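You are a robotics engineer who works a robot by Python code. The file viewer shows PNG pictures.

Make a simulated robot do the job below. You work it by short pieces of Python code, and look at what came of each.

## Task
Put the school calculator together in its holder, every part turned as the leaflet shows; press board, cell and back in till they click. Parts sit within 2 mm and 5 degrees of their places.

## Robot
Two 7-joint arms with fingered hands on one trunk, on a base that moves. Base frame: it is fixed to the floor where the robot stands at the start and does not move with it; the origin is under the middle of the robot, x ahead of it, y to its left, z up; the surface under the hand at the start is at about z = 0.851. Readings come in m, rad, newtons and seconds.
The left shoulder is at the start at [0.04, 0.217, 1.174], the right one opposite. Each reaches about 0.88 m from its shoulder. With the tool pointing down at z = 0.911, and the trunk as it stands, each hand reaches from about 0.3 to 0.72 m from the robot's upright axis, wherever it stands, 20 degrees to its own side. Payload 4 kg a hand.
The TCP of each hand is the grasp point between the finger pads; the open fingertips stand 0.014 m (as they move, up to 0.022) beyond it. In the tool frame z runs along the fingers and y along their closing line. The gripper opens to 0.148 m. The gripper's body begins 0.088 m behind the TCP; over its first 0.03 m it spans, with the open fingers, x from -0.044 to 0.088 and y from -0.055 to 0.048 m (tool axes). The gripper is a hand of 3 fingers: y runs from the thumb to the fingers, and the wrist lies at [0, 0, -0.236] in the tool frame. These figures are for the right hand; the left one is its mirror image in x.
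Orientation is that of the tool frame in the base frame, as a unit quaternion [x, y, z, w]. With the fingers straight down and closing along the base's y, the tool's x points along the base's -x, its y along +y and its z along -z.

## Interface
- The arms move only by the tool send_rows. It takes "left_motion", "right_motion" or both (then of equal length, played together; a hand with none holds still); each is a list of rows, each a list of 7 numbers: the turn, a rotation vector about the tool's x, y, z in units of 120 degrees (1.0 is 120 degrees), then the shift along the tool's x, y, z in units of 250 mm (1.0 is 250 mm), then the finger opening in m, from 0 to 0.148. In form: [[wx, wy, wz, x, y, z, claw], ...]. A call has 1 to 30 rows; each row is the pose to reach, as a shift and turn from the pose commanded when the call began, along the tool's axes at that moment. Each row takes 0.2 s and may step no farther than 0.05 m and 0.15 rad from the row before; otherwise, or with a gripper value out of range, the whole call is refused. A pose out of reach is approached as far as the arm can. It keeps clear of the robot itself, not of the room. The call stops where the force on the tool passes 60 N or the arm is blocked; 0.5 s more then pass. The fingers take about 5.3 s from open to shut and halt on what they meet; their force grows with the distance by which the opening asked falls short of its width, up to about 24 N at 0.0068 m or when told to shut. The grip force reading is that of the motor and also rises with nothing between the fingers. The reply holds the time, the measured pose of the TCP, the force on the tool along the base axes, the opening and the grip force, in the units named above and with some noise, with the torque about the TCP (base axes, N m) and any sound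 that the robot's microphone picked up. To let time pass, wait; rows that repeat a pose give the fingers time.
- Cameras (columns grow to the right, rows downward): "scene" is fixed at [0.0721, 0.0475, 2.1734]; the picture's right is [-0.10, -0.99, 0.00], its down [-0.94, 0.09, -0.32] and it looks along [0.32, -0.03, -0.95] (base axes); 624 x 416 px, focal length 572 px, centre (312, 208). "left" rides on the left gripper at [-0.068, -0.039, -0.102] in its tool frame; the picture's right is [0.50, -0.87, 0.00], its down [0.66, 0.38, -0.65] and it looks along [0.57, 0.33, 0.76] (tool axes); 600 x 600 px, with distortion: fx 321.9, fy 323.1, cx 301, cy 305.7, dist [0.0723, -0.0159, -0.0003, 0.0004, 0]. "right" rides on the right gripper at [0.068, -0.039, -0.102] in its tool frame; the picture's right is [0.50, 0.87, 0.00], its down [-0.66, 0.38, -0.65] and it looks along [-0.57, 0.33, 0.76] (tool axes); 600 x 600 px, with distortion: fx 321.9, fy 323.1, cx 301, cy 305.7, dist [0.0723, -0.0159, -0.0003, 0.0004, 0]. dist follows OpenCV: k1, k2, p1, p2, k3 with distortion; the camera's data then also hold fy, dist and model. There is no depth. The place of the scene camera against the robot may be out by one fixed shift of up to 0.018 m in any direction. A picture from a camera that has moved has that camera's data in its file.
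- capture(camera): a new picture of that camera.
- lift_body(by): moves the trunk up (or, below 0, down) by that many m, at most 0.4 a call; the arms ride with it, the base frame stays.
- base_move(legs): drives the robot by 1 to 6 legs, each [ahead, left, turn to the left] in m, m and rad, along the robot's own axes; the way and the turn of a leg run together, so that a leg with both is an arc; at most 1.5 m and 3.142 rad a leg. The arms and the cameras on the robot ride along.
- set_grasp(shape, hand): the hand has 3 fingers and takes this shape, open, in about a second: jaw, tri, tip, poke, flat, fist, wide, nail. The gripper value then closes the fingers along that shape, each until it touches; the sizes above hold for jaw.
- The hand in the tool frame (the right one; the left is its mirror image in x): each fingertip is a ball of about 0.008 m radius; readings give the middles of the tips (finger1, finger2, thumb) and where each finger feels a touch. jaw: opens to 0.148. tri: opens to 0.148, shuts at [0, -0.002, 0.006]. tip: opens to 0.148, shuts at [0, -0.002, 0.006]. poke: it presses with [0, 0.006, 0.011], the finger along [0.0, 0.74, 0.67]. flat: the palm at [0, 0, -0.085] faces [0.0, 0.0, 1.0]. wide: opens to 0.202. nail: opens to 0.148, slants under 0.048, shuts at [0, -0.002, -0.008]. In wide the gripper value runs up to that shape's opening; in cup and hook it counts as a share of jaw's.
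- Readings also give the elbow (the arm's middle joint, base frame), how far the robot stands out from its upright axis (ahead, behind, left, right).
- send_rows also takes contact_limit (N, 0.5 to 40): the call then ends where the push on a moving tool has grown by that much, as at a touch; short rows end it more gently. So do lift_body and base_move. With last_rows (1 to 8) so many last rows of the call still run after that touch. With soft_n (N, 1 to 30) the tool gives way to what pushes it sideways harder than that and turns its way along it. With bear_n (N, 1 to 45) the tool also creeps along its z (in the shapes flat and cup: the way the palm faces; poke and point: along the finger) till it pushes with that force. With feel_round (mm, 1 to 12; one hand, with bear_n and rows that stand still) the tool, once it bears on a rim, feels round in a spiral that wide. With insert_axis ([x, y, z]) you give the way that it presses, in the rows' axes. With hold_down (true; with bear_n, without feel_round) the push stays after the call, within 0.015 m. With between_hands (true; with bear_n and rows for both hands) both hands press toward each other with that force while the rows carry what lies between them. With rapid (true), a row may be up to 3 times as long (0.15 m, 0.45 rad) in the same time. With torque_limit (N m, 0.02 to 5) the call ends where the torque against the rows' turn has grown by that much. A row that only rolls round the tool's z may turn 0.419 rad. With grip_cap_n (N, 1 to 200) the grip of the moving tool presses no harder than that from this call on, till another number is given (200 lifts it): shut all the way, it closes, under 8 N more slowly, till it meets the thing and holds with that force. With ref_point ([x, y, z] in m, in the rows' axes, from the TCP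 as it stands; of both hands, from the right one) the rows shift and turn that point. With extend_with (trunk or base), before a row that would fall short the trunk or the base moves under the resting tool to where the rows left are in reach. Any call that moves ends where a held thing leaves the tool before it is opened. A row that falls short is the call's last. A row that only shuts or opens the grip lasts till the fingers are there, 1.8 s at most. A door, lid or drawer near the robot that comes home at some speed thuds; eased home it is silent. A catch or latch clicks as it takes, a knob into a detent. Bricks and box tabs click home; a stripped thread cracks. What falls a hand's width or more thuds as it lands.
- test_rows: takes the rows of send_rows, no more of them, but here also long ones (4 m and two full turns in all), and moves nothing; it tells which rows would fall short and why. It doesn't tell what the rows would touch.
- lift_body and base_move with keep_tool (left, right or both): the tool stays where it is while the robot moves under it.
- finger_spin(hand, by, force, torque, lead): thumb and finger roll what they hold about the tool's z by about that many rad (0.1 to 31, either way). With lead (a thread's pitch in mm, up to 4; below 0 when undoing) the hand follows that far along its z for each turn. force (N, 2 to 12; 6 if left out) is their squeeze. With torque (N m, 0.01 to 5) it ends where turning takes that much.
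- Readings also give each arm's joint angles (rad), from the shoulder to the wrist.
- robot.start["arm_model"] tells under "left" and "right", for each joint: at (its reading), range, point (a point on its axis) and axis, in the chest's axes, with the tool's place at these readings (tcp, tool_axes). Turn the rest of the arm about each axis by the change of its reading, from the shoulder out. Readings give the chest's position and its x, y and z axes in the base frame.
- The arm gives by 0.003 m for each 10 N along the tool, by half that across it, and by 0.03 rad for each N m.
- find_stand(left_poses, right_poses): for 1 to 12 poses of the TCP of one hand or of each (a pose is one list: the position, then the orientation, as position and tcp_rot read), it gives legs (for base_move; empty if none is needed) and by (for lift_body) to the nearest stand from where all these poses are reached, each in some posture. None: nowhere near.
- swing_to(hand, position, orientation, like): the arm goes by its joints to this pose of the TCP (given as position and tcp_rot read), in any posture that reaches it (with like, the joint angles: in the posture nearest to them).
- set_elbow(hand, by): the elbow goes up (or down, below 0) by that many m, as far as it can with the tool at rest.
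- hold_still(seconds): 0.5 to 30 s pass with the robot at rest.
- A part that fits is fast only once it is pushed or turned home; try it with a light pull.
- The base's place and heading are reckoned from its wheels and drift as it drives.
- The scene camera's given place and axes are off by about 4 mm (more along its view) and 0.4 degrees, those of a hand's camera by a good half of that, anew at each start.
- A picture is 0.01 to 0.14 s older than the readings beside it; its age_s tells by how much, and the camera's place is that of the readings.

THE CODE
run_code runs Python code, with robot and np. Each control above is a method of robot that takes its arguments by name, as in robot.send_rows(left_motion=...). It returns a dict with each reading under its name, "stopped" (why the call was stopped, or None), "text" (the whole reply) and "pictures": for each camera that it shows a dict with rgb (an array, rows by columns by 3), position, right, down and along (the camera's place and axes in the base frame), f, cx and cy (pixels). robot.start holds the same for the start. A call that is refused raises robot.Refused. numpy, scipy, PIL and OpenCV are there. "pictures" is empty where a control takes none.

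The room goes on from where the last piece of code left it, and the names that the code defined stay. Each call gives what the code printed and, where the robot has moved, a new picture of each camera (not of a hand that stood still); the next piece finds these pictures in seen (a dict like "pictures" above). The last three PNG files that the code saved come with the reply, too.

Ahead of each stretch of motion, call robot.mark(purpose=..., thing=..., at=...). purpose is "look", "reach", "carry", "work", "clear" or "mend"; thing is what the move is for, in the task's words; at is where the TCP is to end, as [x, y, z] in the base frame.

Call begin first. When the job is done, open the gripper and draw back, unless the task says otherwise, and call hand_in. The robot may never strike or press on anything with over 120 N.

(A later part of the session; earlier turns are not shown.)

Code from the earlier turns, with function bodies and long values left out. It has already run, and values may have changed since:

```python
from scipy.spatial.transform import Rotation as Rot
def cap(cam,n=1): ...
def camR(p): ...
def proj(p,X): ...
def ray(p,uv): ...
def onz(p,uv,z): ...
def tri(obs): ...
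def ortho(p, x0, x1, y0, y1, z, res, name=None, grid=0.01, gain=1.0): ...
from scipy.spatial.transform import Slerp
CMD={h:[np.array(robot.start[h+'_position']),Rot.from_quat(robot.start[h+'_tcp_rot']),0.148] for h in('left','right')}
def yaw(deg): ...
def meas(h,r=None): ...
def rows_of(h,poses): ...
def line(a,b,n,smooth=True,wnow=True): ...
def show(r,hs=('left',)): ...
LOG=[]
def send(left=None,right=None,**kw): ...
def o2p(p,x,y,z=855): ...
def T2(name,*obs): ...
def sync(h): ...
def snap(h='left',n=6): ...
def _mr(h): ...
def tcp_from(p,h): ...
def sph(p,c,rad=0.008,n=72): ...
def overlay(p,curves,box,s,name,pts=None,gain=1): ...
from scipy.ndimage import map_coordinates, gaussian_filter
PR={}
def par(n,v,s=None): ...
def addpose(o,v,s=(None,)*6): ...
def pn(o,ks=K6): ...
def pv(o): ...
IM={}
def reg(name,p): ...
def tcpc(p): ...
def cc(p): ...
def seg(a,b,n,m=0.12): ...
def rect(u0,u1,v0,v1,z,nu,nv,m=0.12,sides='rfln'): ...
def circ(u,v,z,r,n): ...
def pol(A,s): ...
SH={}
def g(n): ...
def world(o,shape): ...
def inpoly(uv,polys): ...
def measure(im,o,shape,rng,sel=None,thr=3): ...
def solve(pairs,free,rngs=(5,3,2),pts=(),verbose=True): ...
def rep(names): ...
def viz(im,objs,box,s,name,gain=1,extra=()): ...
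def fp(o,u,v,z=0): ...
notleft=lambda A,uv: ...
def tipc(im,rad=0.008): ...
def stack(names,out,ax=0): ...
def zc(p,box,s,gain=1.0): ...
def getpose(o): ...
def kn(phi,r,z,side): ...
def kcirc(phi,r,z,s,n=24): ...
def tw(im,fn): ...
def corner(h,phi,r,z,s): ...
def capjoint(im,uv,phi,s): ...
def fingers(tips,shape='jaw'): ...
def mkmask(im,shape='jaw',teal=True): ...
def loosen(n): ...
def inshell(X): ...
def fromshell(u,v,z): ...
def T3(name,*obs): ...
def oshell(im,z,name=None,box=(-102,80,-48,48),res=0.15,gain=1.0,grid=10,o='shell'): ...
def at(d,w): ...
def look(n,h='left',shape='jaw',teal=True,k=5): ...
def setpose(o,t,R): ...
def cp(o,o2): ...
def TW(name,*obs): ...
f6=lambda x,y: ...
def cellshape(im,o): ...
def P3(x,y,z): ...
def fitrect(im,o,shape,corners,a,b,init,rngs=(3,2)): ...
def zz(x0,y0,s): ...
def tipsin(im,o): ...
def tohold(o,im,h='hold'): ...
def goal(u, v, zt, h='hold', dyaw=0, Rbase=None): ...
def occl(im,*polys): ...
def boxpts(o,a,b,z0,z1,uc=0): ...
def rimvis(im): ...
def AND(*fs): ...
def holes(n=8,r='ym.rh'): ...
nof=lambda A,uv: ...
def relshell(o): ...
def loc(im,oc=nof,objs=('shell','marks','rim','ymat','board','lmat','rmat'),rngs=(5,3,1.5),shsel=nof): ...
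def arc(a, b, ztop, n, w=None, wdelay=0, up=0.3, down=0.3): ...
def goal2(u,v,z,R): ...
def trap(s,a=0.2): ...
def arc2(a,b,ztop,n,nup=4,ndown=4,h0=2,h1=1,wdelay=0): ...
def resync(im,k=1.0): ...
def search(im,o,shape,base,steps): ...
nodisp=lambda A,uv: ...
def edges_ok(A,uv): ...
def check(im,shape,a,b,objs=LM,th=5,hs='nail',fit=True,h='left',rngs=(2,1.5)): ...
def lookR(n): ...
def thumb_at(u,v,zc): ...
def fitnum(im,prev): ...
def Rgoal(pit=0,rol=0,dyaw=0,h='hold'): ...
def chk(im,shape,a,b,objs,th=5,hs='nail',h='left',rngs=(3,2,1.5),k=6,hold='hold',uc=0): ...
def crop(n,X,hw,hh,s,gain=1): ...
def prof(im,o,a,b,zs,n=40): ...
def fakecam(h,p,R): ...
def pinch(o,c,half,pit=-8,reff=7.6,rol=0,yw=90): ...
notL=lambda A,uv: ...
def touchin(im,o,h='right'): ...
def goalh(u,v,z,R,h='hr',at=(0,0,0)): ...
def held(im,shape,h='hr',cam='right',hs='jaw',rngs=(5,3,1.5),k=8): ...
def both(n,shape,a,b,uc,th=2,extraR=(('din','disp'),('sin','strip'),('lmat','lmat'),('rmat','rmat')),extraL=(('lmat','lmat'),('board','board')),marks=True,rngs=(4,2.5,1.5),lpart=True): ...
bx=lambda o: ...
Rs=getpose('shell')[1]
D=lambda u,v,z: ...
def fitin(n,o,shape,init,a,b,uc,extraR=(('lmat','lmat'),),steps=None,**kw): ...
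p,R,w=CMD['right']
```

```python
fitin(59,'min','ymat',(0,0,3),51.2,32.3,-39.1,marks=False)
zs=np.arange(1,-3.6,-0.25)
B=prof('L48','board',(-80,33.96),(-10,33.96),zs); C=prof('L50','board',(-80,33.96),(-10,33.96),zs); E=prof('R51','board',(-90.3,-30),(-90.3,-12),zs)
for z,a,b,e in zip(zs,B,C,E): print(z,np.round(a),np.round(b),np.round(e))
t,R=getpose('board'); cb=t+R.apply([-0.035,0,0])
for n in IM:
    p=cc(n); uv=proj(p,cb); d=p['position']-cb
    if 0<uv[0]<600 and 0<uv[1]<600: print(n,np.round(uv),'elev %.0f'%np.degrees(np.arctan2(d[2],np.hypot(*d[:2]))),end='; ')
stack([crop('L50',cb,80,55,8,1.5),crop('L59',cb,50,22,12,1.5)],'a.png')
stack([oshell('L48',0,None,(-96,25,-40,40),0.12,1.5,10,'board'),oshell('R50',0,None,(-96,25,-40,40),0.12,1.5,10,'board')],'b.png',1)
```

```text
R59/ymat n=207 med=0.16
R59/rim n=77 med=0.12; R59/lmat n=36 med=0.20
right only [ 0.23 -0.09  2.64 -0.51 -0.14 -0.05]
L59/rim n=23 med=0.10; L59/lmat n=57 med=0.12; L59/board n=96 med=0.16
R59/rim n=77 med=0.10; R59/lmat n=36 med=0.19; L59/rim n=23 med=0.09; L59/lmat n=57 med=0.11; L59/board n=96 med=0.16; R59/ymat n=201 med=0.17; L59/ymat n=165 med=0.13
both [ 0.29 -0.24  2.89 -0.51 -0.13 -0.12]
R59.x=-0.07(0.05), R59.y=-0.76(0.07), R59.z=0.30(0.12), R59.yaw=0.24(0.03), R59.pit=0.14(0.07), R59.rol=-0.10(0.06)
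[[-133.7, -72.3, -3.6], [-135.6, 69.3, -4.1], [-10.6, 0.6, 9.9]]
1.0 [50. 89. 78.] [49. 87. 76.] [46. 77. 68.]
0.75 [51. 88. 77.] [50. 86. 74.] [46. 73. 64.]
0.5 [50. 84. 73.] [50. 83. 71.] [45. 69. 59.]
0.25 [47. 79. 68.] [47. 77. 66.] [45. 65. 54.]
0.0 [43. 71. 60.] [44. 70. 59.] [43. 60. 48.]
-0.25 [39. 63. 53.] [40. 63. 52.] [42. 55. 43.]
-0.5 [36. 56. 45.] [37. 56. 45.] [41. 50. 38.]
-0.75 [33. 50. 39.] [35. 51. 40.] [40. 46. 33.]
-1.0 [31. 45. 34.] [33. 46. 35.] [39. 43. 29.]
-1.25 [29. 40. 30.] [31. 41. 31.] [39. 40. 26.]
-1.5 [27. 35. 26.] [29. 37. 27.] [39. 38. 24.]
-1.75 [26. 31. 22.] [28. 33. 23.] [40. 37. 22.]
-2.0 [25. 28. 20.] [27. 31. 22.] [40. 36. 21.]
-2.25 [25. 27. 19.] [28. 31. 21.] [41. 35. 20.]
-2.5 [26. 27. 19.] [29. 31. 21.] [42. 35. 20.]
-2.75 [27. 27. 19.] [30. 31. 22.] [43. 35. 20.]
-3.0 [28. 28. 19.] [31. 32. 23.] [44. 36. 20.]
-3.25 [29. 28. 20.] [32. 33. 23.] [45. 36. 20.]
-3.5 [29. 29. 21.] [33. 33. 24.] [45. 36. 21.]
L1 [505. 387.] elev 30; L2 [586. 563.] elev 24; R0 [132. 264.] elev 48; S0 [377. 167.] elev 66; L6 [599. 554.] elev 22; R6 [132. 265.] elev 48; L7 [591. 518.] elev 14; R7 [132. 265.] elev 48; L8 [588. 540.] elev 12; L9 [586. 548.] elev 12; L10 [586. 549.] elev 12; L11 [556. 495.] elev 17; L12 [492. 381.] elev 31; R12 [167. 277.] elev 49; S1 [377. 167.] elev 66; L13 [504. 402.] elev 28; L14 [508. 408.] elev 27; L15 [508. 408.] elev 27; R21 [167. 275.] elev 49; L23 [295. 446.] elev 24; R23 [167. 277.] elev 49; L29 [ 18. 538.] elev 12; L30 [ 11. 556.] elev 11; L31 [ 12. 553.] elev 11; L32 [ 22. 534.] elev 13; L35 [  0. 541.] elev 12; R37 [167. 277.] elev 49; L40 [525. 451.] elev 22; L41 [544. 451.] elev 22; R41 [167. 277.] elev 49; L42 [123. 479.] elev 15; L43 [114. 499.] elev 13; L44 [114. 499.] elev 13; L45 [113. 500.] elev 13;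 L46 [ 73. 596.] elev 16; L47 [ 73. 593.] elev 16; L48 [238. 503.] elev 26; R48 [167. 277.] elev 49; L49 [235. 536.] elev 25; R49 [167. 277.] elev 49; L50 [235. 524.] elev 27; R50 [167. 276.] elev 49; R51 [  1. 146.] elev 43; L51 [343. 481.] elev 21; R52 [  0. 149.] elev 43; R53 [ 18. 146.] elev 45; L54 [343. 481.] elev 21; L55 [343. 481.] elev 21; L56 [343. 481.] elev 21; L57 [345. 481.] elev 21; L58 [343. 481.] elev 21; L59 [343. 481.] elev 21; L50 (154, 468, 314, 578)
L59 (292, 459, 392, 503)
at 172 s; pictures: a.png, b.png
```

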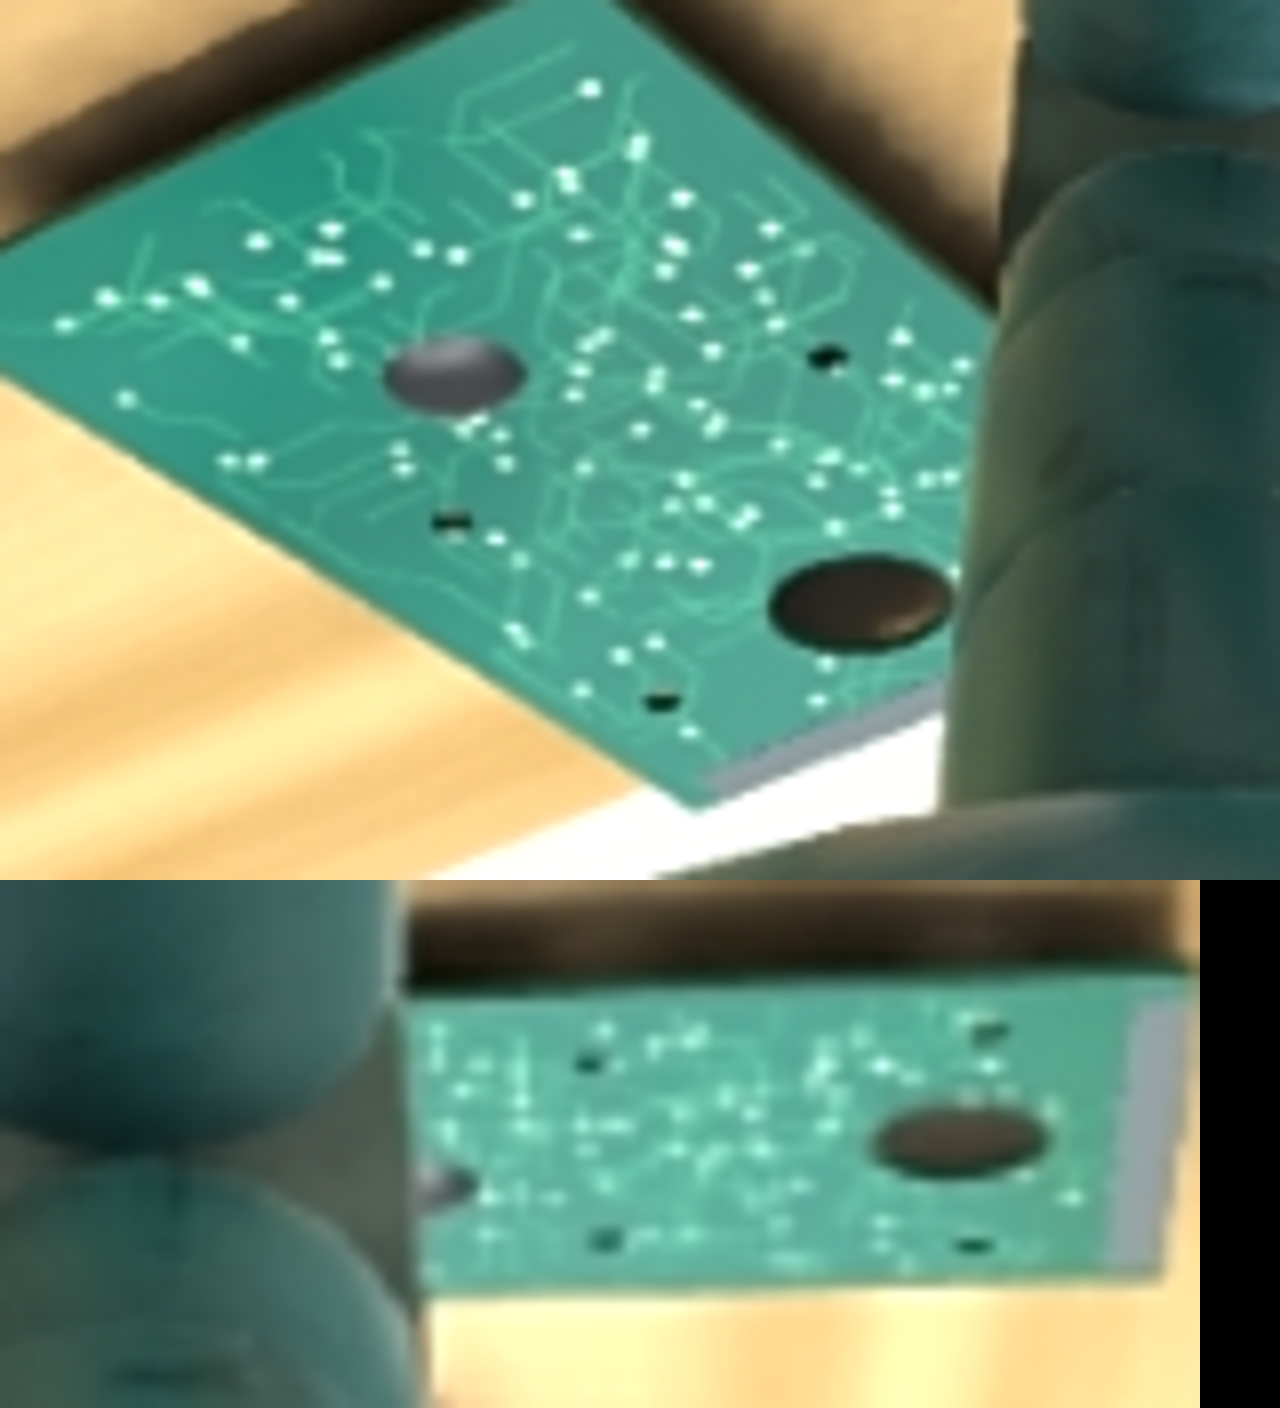

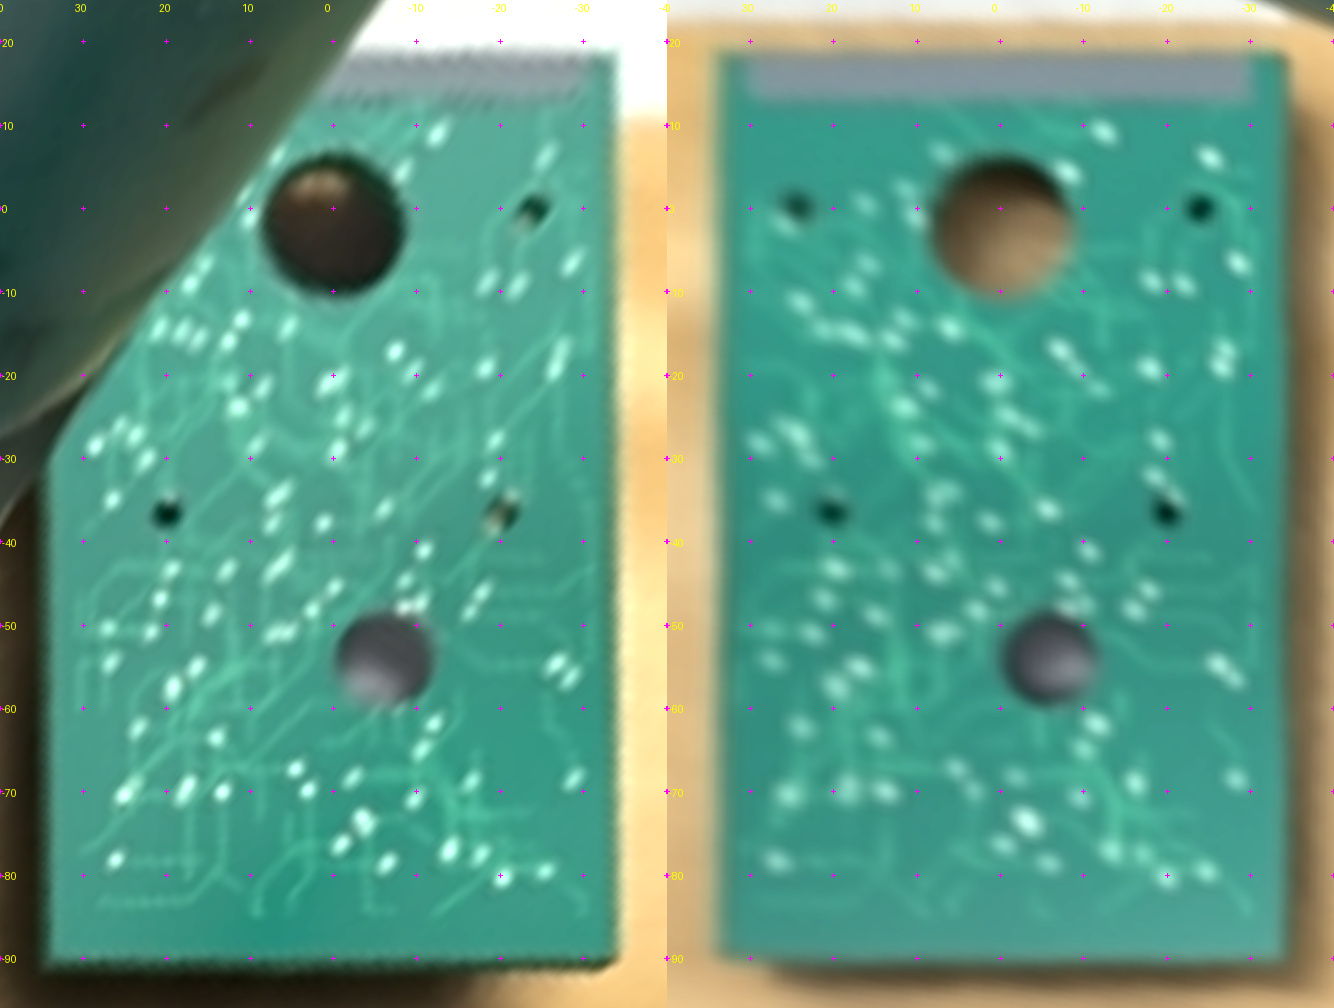

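```python
resync('R59',0.8)
pb,Rb=pinch('board',(-36.3,0,-0.2),33.96,pit=-5,reff=6.8); print(pb)
robot.mark(purpose='reach',thing='board',at=list(map(float,pb)))
rows=arc2(CMD['right'],(pb,Rb,0.088),0.912,21,nup=5,ndown=7,h0=2,h1=3,wdelay=2)
print(np.round([q[0]*1000 for q in rows]).tolist())
r=send(right=rows)
look('R60','right',teal=False,k=10); look('L60','left',shape='nail',teal=False,k=8)
loc('R60',edges_ok,objs=('board','rim','rmat',('min','ymat'))); print(tipsin('R60','board'),touchin('R60','board'))
viz('R60',[('min','ymat'),('shell','rim'),('board','board')],(0,0,600,600),2,'a.png',extra=tipc('R60'))
```

```text
[ 0.6364 -0.1777  0.8708]
[[439.0, -48.0, 875.0], [439.0, -48.0, 886.0], [441.0, -50.0, 897.0], [448.0, -55.0, 908.0], [460.0, -63.0, 912.0], [476.0, -73.0, 912.0], [491.0, -83.0, 912.0], [507.0, -93.0, 912.0], [522.0, -103.0, 912.0], [538.0, -113.0, 912.0], [553.0, -123.0, 912.0], [568.0, -133.0, 912.0], [584.0, -143.0, 912.0], [599.0, -153.0, 912.0], [615.0, -163.0, 910.0], [627.0, -171.0, 904.0], [634.0, -176.0, 896.0], [636.0, -178.0, 887.0], [636.0, -178.0, 879.0], [636.0, -178.0, 873.0], [636.0, -178.0, 871.0]]
t 176.2 stopped: None
right pos [ 0.6359 -0.1787  0.8711] ypr [91.07 -0.27 -5.35] cmd [ 0.6364 -0.1777  0.8708] F [-0.5, -0.1, 0.2] T [0.0, 0.03, 0.01] w 0.0888 g 0.2
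  tips [[0.0446, 0.0261, 0.0059], [-0.0455, 0.0261, 0.0064], [-0.0001, -0.0516, 0.0063]]
   right_touch : [[0.0438, 0.0319, 0.0155], None, None]
   right joints allow a turn about the tool's z of : [3.142, -3.316]
R60/board n=116 med=0.20; R60/rim n=48 med=0.32; R60/rmat n=36 med=0.22; R60/ymat n=64 med=0.24
R60.x=0.75(0.04), R60.y=-0.11(0.07), R60.z=-0.27(0.10), R60.yaw=0.13(0.03), R60.pit=0.08(0.05), R60.rol=-0.13(0.04)
[[-39.  -46.1  -0.6]
 [-38.6  44.   -0.7]
 [ 38.6  -1.8   6.3]] [[-43.9, -45.3, -10.7], None, None]
at 176 s; pictures: scene, right, a.png
```

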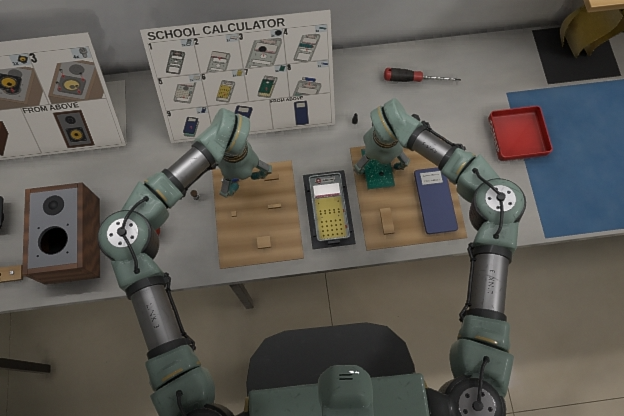

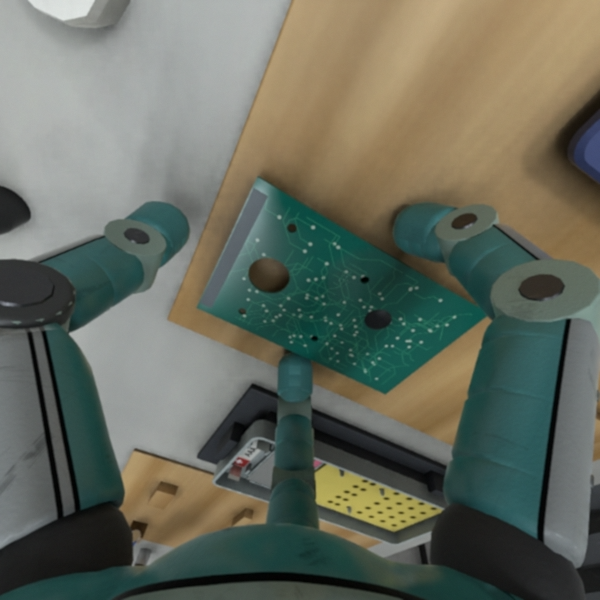

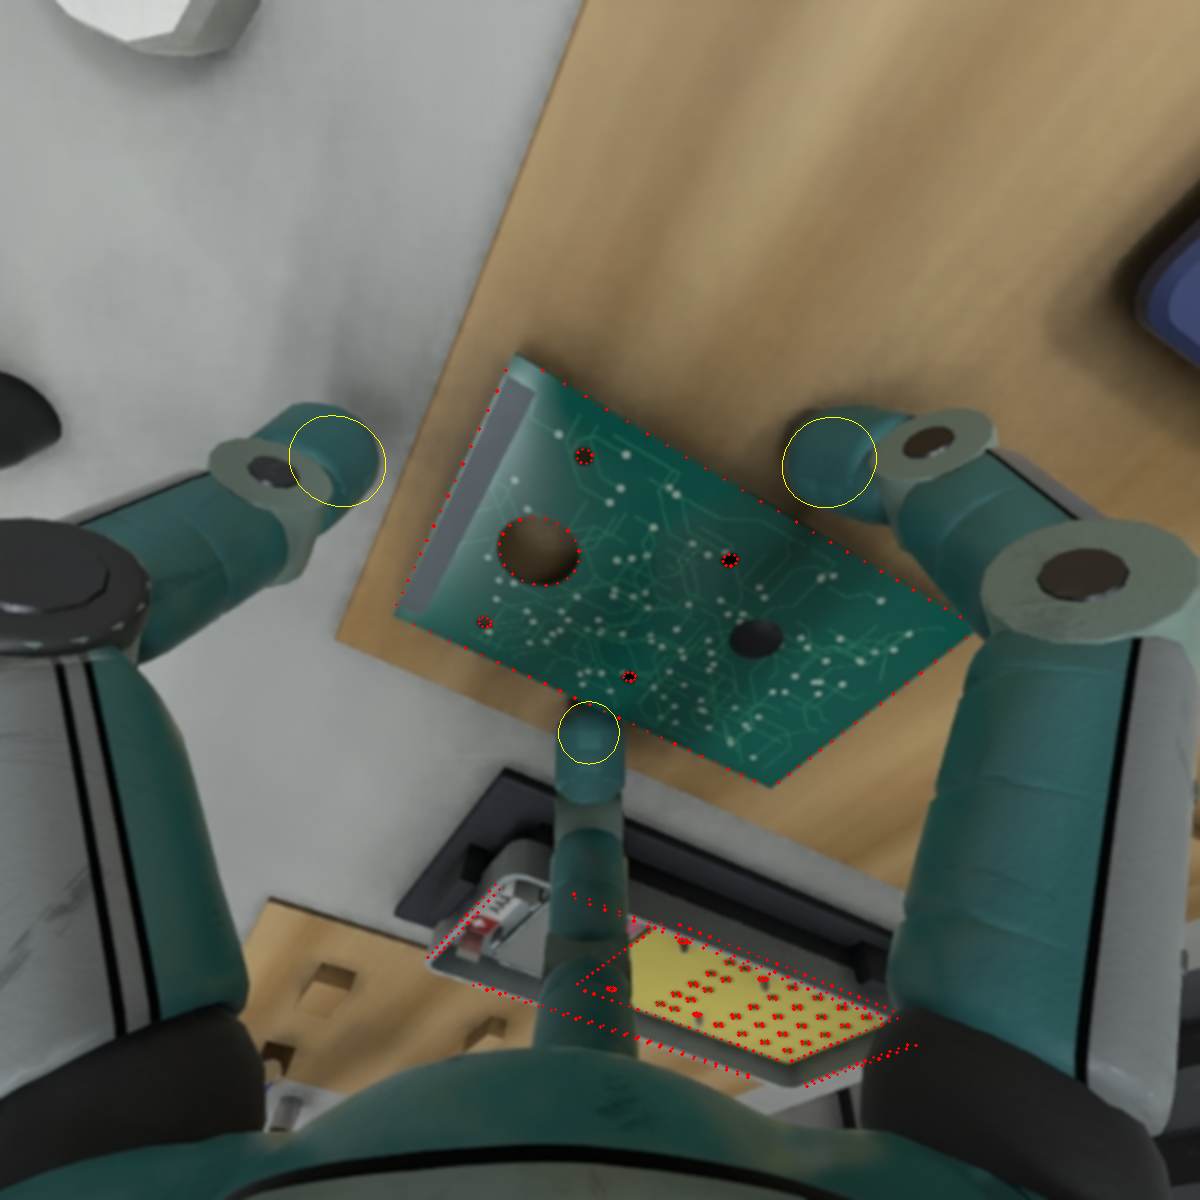

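```python
from scipy.ndimage import maximum_filter, center_of_mass
A=np.array(oshell('R60',0,None,(-90,19,-34,34),0.1,1.0,0,'board')).astype(float)[...,0]
Dg=gaussian_filter(A,5)-gaussian_filter(A,14); pk=np.argwhere((Dg==maximum_filter(Dg,15))&(Dg>12))
pads=np.array([(19-i*0.1,34-j*0.1) for i,j in pk]); pads=pads[(abs(pads[:,1])<30.5)&(pads[:,0]<11)&(pads[:,0]>-86)&(np.hypot(pads[:,0]+2.25,pads[:,1])>10.5)&(np.hypot(pads[:,0]+54,pads[:,1]+6)>8)]
dd=np.linalg.norm(pads[:,None]-pads[None],axis=2)+np.eye(len(pads))*99; pads=pads[dd.min(1)>3.5]; print(len(pads))
PADS=pol(np.vstack([circ(u,v,0,0.9,4) for u,v in pads]),1)
SH['board2']=lambda: np.vstack([SH['board'](),PADS])
resync('R60',1.0)
p,R,w=CMD['right']; p=p+P3(-0.4,1.5,0)
r=send(right=[(p,R,0.088)]+[(p,R,0.068)]*5,grip_cap_n=3)
look('R61','right',teal=False,k=8); tohold('board','R61','hr'); search('R61','hr@R61','board2','hr',{'x':np.arange(-2,2.1,.5),'y':np.arange(-4,1.1,.5),'z':[-1.5,-.75,0]})
held('R61','board2',rngs=(2,1.5))
viz('R61',[('hr@R61','board2')],(100,130,550,450),2.6,'a.png',extra=tipc('R61'))
```

```text
54
t 178.3 stopped: None
right pos [ 0.6348 -0.1786  0.8699] ypr [91.06 -0.19 -5.27] cmd [ 0.636  -0.1779  0.8708] F [0.5, -1.5, 1.8] T [-0.01, 0.06, 0.0] w 0.071 g 3.3
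  tips [[0.0412, 0.0217, 0.0058], [-0.0395, 0.0208, 0.0064], [0.0001, -0.0406, 0.0052]]
   left_mean force : [0.37, 0.03, -0.03]
   right_mean force : [-0.86, -0.09, 0.91]
   right_touch : [[0.0364, 0.0229, 0.0075], [-0.0333, 0.0214, 0.0066], None]
   right joints allow a turn about the tool's z of : [3.142, -3.316]
search (208, (np.float64(1.5), np.float64(-2.0), 0))
R61/board2 n=306 med=0.25
hr.x=2.25(0.09), hr.y=-15.56(0.06), hr.z=9.13(0.16), hr.yaw=-88.73(0.06), hr.pit=-5.15(0.10), hr.rol=179.78(0.12)
[[-36.5, -39.8, -0.1], [-37.4, 40.9, -0.5], [24.5, 2.7, 6.2]] [[-37.7, -35.0, -1.9], [-37.8, 34.7, -0.7], None]
rel [ 114.86 -137.65   -1.84   -1.7    -0.18    0.13]
at 178 s; pictures: scene, right, a.png
```

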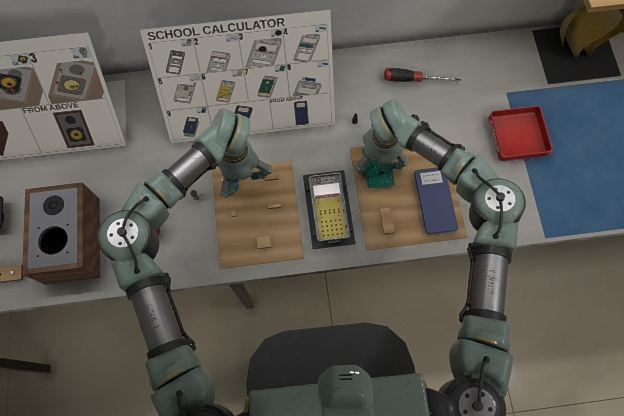

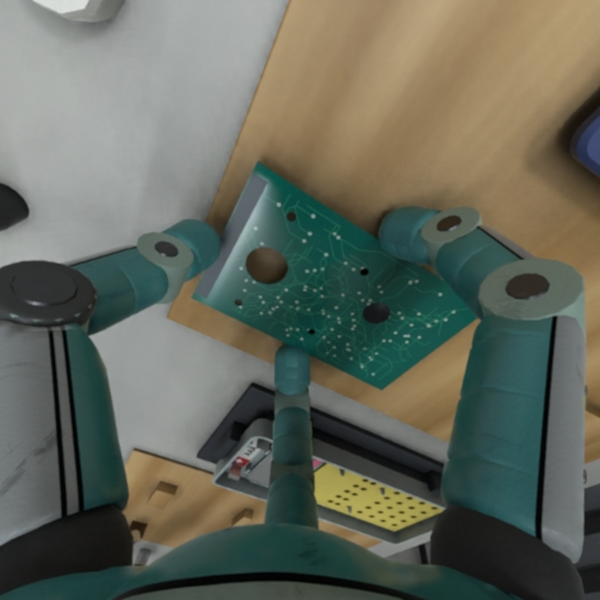

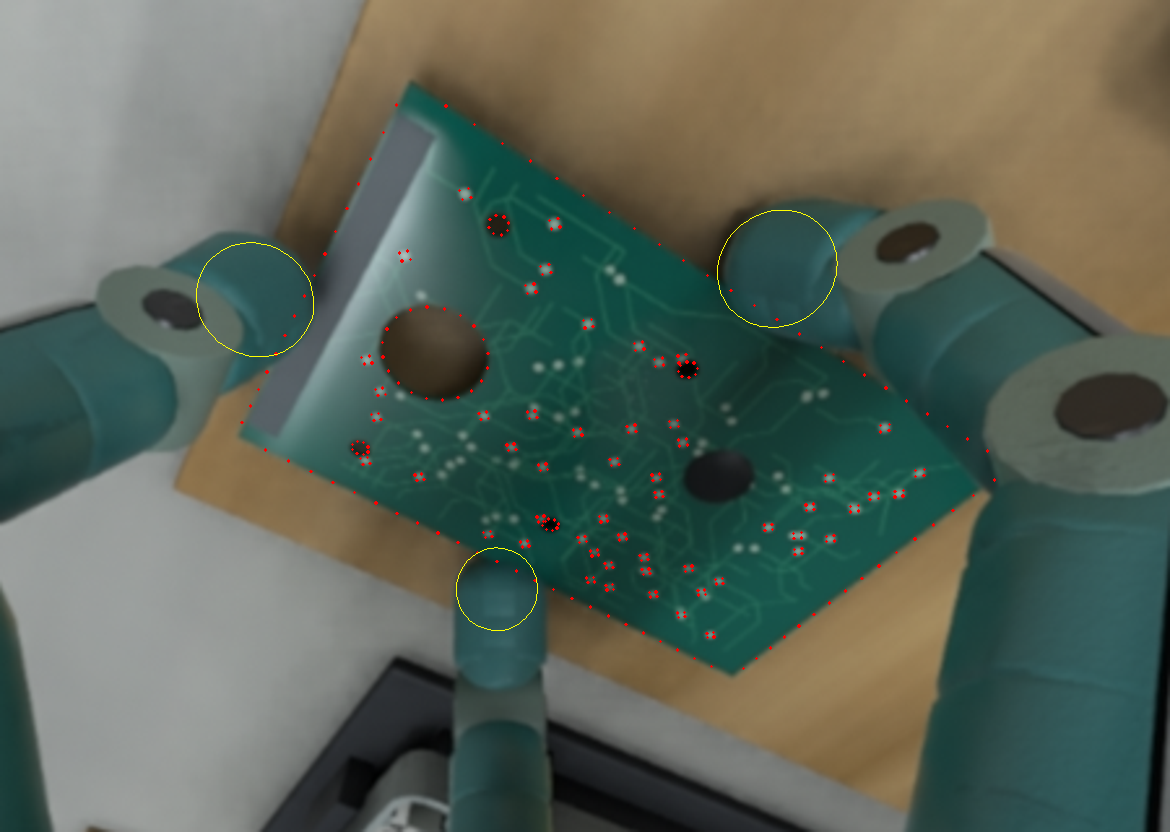

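```python
Rg=Rgoal(0,0,0,'hr')
robot.mark(purpose='carry',thing='board',at=list(map(float,goalh(2,0,21,Rg))))
p,R,w=CMD['right']
r=send(right=line(CMD['right'],(p+P3(0,0,6),R,w),3))
held('R62','board2',rngs=(3,2,1.5))
viz('R62',[('hr@R62','board2')],(100,130,550,450),2.2,'a.png',extra=tipc('R62'))
```

```text
t 179.5 stopped: None
right pos [ 0.636  -0.1788  0.8774] ypr [91.07 -0.27 -5.35] cmd [ 0.636  -0.1779  0.8768] F [-1.0, -0.9, 1.3] T [0.03, -0.03, -0.02] w 0.0683 g 0.1
  tips [[0.0384, 0.021, 0.0061], [-0.0362, 0.0214, 0.0061], [-0.001, -0.0415, 0.0065]]
   right_touch : [[0.034, 0.022, 0.0121], [-0.0348, 0.0206, 0.0129], None]
   right joints allow a turn about the tool's z of : [3.142, -3.316]
R62/board2 n=103 med=0.57
hr.x=1.30(0.14), hr.y=-15.73(0.08), hr.z=11.99(0.30), hr.yaw=-90.20(0.14), hr.pit=-7.41(0.29), hr.rol=185.17(0.39)
[[-37.3, -36.7, 4.4], [-37.4, 37.6, -2.3], [24.9, 3.0, 8.5]] [[-37.5, -32.9, -2.0], [-35.8, 35.6, -8.8], None]
rel [ 116.04 -136.58    1.9    -0.17    2.01    5.43]
at 180 s; pictures: scene, right, a.png
```

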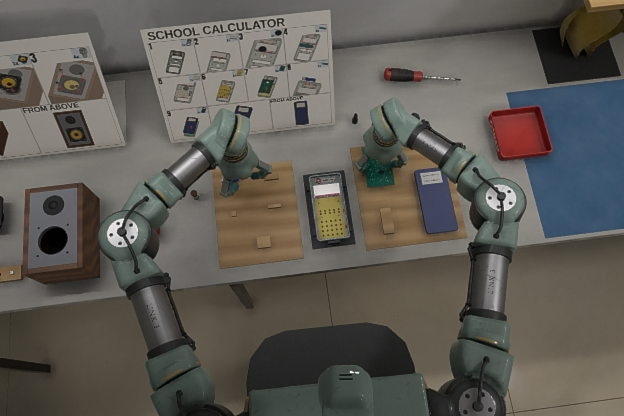

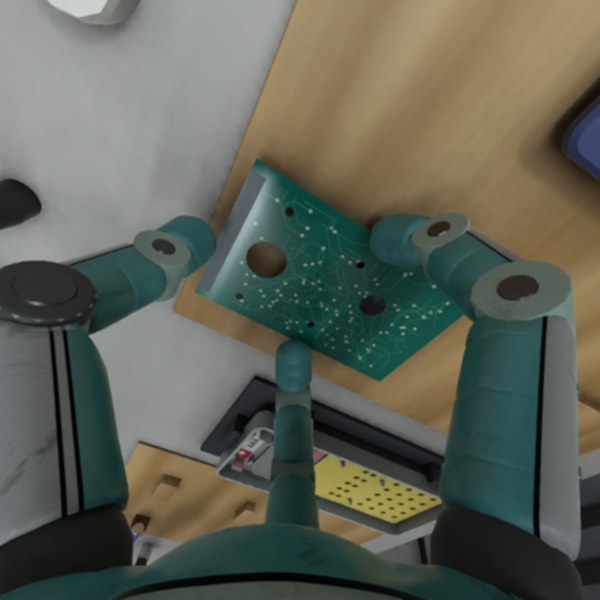

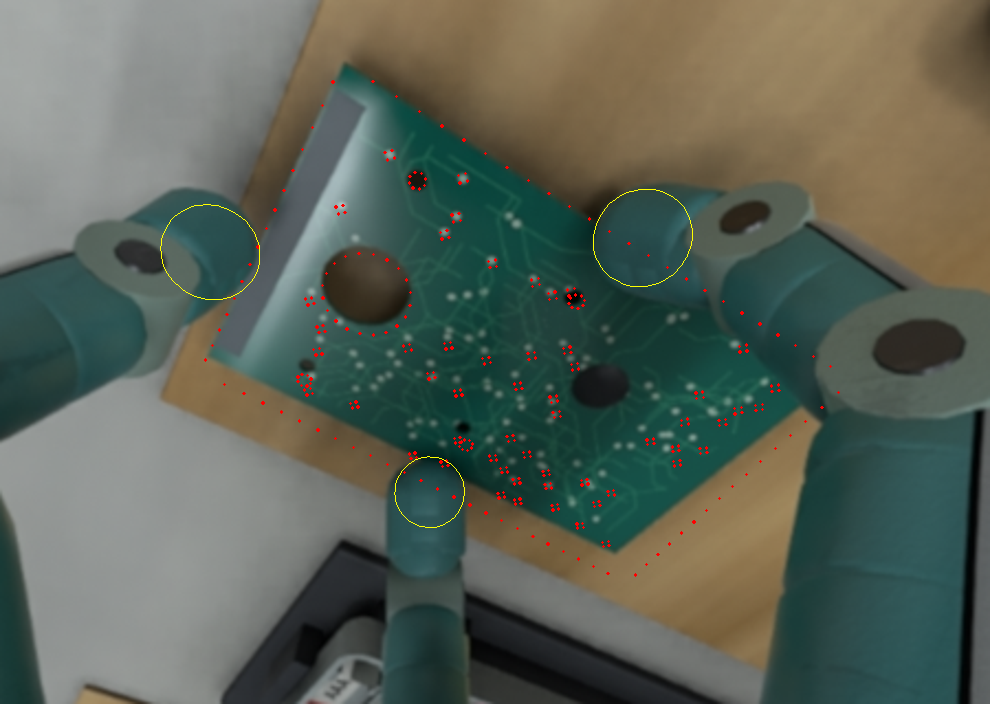

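```python
loc('R61',edges_ok,objs=('rim','rmat',('min','ymat'),'lmat')); print('R61 board',relshell('hr@R61'))
setpose('hr',np.array([2.25,-15.56,9.13])/1000,Rot.from_euler('ZYX',[-88.73,-5.15,179.78],degrees=True)); print('R61 board',relshell('hr@R61'),'orig',relshell('board'))
addpose('b61',[0]*6); cp('hr@R61','b61')
loc('R62',edges_ok,objs=('rim','rmat',('min','ymat'),'lmat'))
addpose('b62',[0]*6); cp('b61','b62'); search('R62','b62','board2','b62',{'x':np.arange(-2,2.1,.5),'y':np.arange(-2,2.1,.5),'z':[0,.75,1.5],'yaw':[-1,0,1]})
solve([('R62','b62','board2')],pn('b62'),rngs=(2,1.5)); print(relshell('b62')); print(tipsin('R62','b62').tolist(),touchin('R62','b62'))
viz('R62',[('b62','board2')],(100,130,550,450),2.6,'a.png',extra=tipc('R62',0.0068))
look('L62','left',shape='nail',teal=False,k=8)
stack([zc(cc('L60'),(320,440,450,540),9,1.3),zc(cc('L62'),(320,440,450,540),9,1.3)],'b.png')
for q in LOG:
    for h in('left','right'):
        if h+'_touch' in q: print(q['t'],h,q[h+'_shape'],q[h+'_width'],q[h+'_grip_force'],[None if c is None else np.round((np.array(c)-f)*1000,1).tolist() for c,f in zip(q[h+'_touch'],q[h+'_fingertips'])])
```

```text
R61/rim n=47 med=0.25; R61/rmat n=29 med=0.11; R61/ymat n=62 med=0.25; R61/lmat n=6 med=0.18
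R61.x=0.79(0.06), R61.y=-0.47(0.29), R61.z=0.31(0.29), R61.yaw=0.12(0.06), R61.pit=-0.01(0.07), R61.rol=-0.11(0.07)
R61 board [ 116.09 -137.17   -4.36   -0.11    2.06    5.27]
R61 board [ 115.65 -138.12   -1.53   -1.58   -0.2     0.02] orig [ 113.2  -135.23   -1.78   -0.09   -0.09   -0.13]
R62/rim n=44 med=0.28; R62/rmat n=29 med=0.09; R62/ymat n=66 med=0.24; R62/lmat n=10 med=0.46
R62.x=0.88(0.06), R62.y=-0.57(0.27), R62.z=-0.33(0.29), R62.yaw=0.06(0.05), R62.pit=-0.04(0.07), R62.rol=-0.12(0.07)
search (305, (np.float64(1.5), np.float64(1.5), 0, 1))
R62/board2 n=305 med=0.21
[ 117.18 -137.     -1.35   -1.07   -0.27   -0.01]
[[-36.9, -37.8, 5.4], [-38.2, 36.8, 5.6], [24.9, 2.4, 10.7]] [[-37.4, -33.4, -0.7], [-36.8, 35.4, -1.1], None]
19.0 left jaw 0.0203 5.0 [[1.0, -3.0, 5.6], [-1.4, -2.4, 4.9], [-1.6, -1.0, 8.1]]
30.6 left nail 0.049 0.1 [[4.9, -1.3, 9.4], [-2.4, -0.2, 8.9], None]
33.0 left nail 0.0378 4.9 [[4.1, -5.9, 7.1], [-2.7, -6.1, 6.9], [-0.5, 5.1, 5.6]]
34.6 left nail 0.0365 5.8 [[1.7, -7.0, 8.7], [-1.3, -7.5, 6.9], [-0.4, 4.1, 7.0]]
37.9 left nail 0.0363 4.8 [[1.0, -7.4, 7.8], [-1.8, -7.0, 7.2], [1.2, 3.7, 6.4]]
39.5 left nail 0.0363 4.9 [[2.0, -7.5, 8.9], [-1.2, -7.9, 7.0], [0.4, 4.8, 7.1]]
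41.3 left nail 0.0363 5.2 [[2.1, -7.3, 8.9], [-1.3, -7.8, 6.6], [0.4, 4.6, 5.8]]
50.2 left nail 0.0338 0.0 [[5.9, 1.1, 8.3], [-3.3, -1.8, 8.0], [-1.3, 0.8, 9.3]]
52.4 left nail 0.0196 5.0 [[3.4, -2.2, 7.3], [-4.5, -1.8, 6.6], [-1.5, 3.7, 6.5]]
54.0 left nail 0.019 5.2 [[1.3, -3.5, 6.3], [-2.2, -1.9, 6.7], [-1.9, 3.6, 5.9]]
57.0 left nail 0.0169 5.4 [[2.6, -2.5, 7.1], [-2.9, -1.8, 5.8], [-1.8, 3.4, 6.7]]
58.8 left nail 0.0166 5.0 [[3.6, -3.4, 7.2], [-3.9, -2.6, 6.5], [-1.8, 3.6, 7.3]]
60.2 left nail 0.0218 0.1 [[3.3, -2.7, 7.2], None, [0.7, -23.2, 3.3]]
61.4 left nail 0.0225 0.0 [[3.6, -1.5, 7.9], None, None]
76.9 left nail 0.0116 3.5 [[2.5, -3.0, 4.9], [-3.3, -2.6, 5.6], [0.4, 3.7, 7.4]]
86.8 left nail 0.034 0.1 [[4.0, -1.2, 8.1], [-5.1, -0.6, 8.0], [-0.9, 0.5, 8.7]]
90.0 left nail 0.0108 5.0 [[3.4, -1.3, 6.9], [-2.8, -1.6, 5.5], [0.3, 3.4, 5.6]]
95.6 left nail 0.0118 2.0 [[4.6, -3.8, 5.1], [-2.4, -3.5, 5.1], [-0.7, 2.6, 5.7]]
96.8 left nail 0.0103 2.1 [[1.0, -3.1, 5.1], [-1.5, -4.7, 4.5], [-0.5, 2.7, 8.0]]
101.3 left nail 0.01 2.0 [[1.6, -4.2, 4.3], [-0.9, -4.1, 6.2], [-0.2, 3.4, 7.5]]
107.3 left nail 0.012 0.0 [None, None, [-0.8, -12.2, 5.7]]
110.0 left nail 0.0119 0.1 [None, None, [-0.5, -23.5, 1.9]]
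122.6 left nail 0.0498 1.7 [[4.8, 0.6, 8.2], [-3.3, 0.7, 7.1], None]
126.6 left nail 0.0495 1.9 [[4.6, 0.4, 6.5], [-2.6, 1.2, 6.7], None]
127.9 left nail 0.0495 2.0 [[3.7, 1.3, 8.1], [-3.2, 0.2, 5.9], None]
135.6 left nail 0.0495 2.2 [[3.0, 1.1, 7.8], [-2.9, 0.0, 5.9], None]
143.4 left nail 0.0495 1.5 [[3.5, 1.3, 8.2], [-2.9, -0.1, 6.3], None]
152.5 right jaw 0.0868 0.0 [[-2.8, 5.3, 9.0], [1.6, 5.3, 8.4], None]
154.4 right jaw 0.0695 3.1 [[-6.2, 0.9, 0.0], [6.4, 0.6, -0.9], None]
155.3 right jaw 0.0695 3.1 [[-6.9, 1.4, -0.3], [7.0, -0.1, -0.2], None]
158.5 right jaw 0.0695 2.6 [[-7.5, 1.1, -0.1], [7.1, 0.2, 0.3], None]
160.2 right jaw 0.0719 0.0 [[-6.1, 0.5, 0.7], [7.8, 0.0, 0.2], None]
167.4 right jaw 0.1466 0.0 [None, None, [0.0, 1.3, 6.6]]
176.2 right jaw 0.0888 0.2 [[-0.8, 5.8, 9.6], None, None]
178.3 right jaw 0.071 3.3 [[-4.8, 1.2, 1.7], [6.2, 0.6, 0.2], None]
179.5 right jaw 0.0683 0.1 [[-4.4, 1.0, 6.0], [1.4, -0.8, 6.8], None]
at 180 s; pictures: a.png, b.png
```

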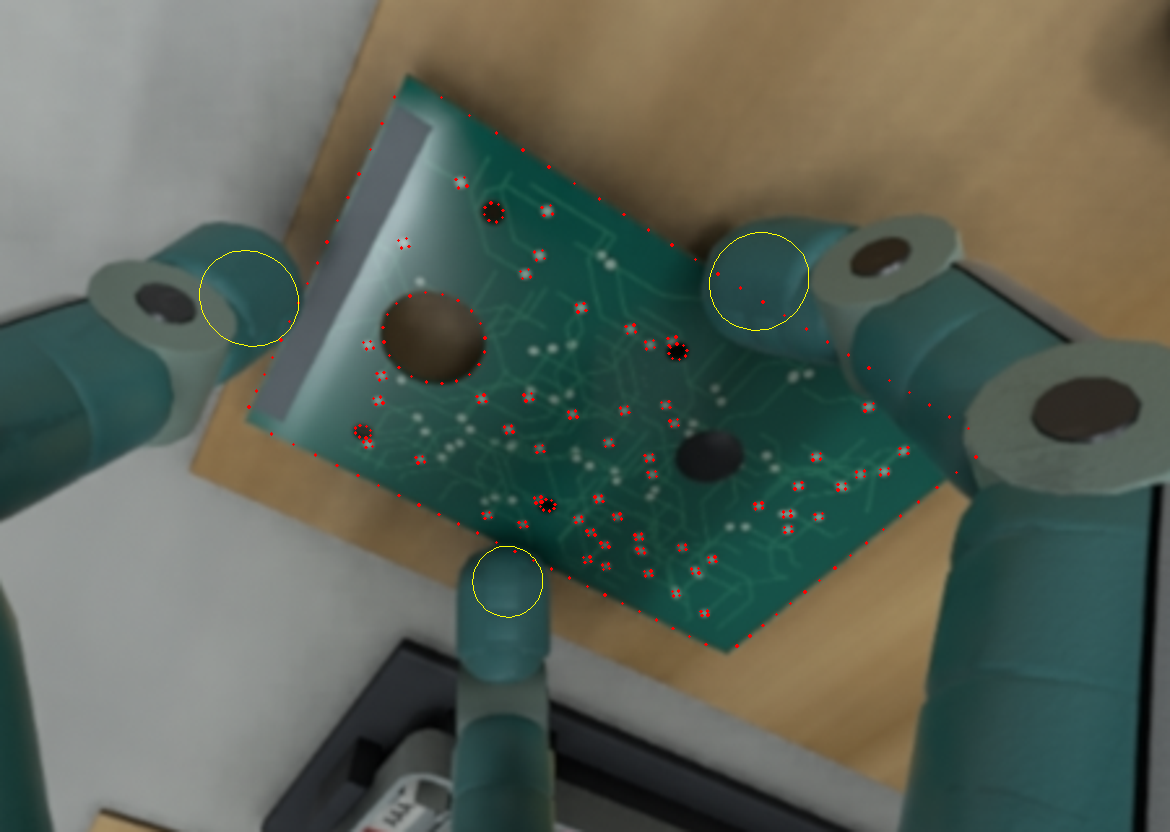

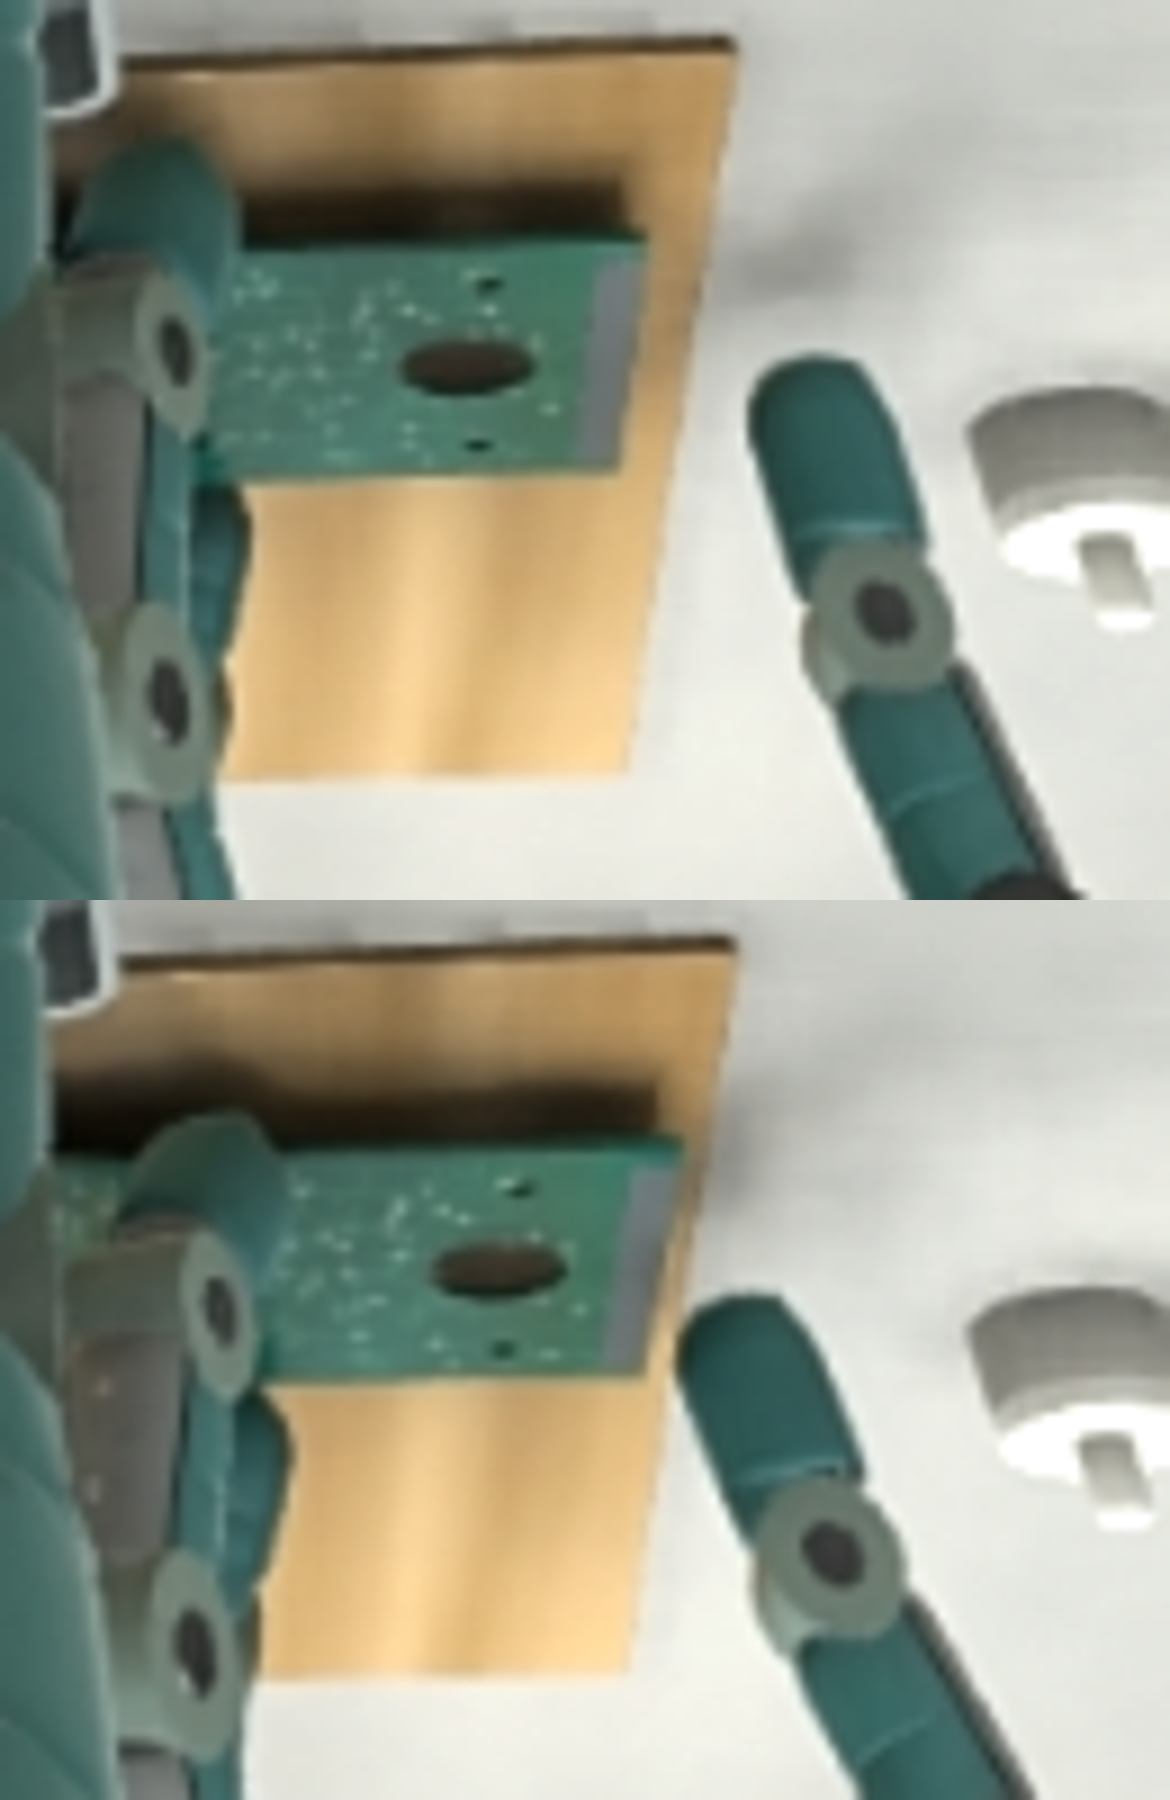

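```python
resync('R62',0.8)
p,R,w=CMD['right']; tc=np.array([0.0007,0.0212,0.0061]); c0=p+R.apply(tc)
tb,Rb62=getpose('b62'); Rq=Rot.from_euler('ZY',[PR['b62.yaw']+0.3,-20],degrees=True)*yaw(90)
sl=Slerp([0,1],Rot.concatenate([R,Rq])); rows=[]
for i in range(1,8):
    s=trap(i/7,0.3); Ri=sl(min(s,1)); rows.append((c0+P3(0,0,0.6)*min(1,i/2)-Ri.apply(tc),Ri,0.068))
robot.mark(purpose='mend',thing='board',at=list(map(float,rows[-1][0])))
r=send(right=rows)
look('R63','right',teal=False,k=8)
loc('R63',edges_ok,objs=('rim','rmat',('min','ymat'),'lmat'))
addpose('b63',[0]*6); cp('b62','b63'); search('R63','b63','board2','b63',{'x':np.arange(-2,2.1,.5),'y':np.arange(-2,2.1,.5),'z':[-.75,0,.75],'yaw':[-1,0,1]})
solve([('R63','b63','board2')],pn('b63'),rngs=(2,1.5)); print(relshell('b63')); print(tipsin('R63','b63').tolist(),touchin('R63','b63'))
viz('R63',[('b63','board2')],(100,100,550,450),2.4,'a.png',extra=tipc('R63',0.0068))
```

```text
t 181.5 stopped: None
right pos [ 0.6331 -0.1771  0.8822] ypr [ 90.7    0.21 -19.79] cmd [ 0.6339 -0.1784  0.8823] F [0.4, 0.1, 1.8] T [-0.02, 0.04, -0.03] w 0.0674 g 0.0
  tips [[0.0376, 0.0211, 0.0061], [-0.0364, 0.0208, 0.0061], [-0.001, -0.0415, 0.0065]]
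   right_touch : [[0.0342, 0.022, 0.0125], [-0.0337, 0.0229, 0.0127], None]
   right joints allow a turn about the tool's z of : [2.793, -3.84]
R63/rim n=38 med=0.19; R63/rmat n=31 med=0.12; R63/ymat n=35 med=0.18; R63/lmat n=9 med=0.20
R63.x=0.57(0.11), R63.y=-0.74(0.24), R63.z=-0.31(0.24), R63.yaw=0.05(0.06), R63.pit=-0.04(0.07), R63.rol=-0.05(0.05)
search (305, (np.float64(0.5), np.float64(-1.0), -0.75, -1))
R63/board2 n=312 med=0.27
[ 117.58 -137.77   -1.87   -1.62   -0.18    0.19]
[[-38.3, -36.8, 6.7], [-39.1, 37.2, 6.3], [20.2, 2.8, 27.1]] [[-37.0, -33.4, 0.4], [-38.8, 34.4, -0.6], None]
at 182 s; pictures: scene, right, a.png
```

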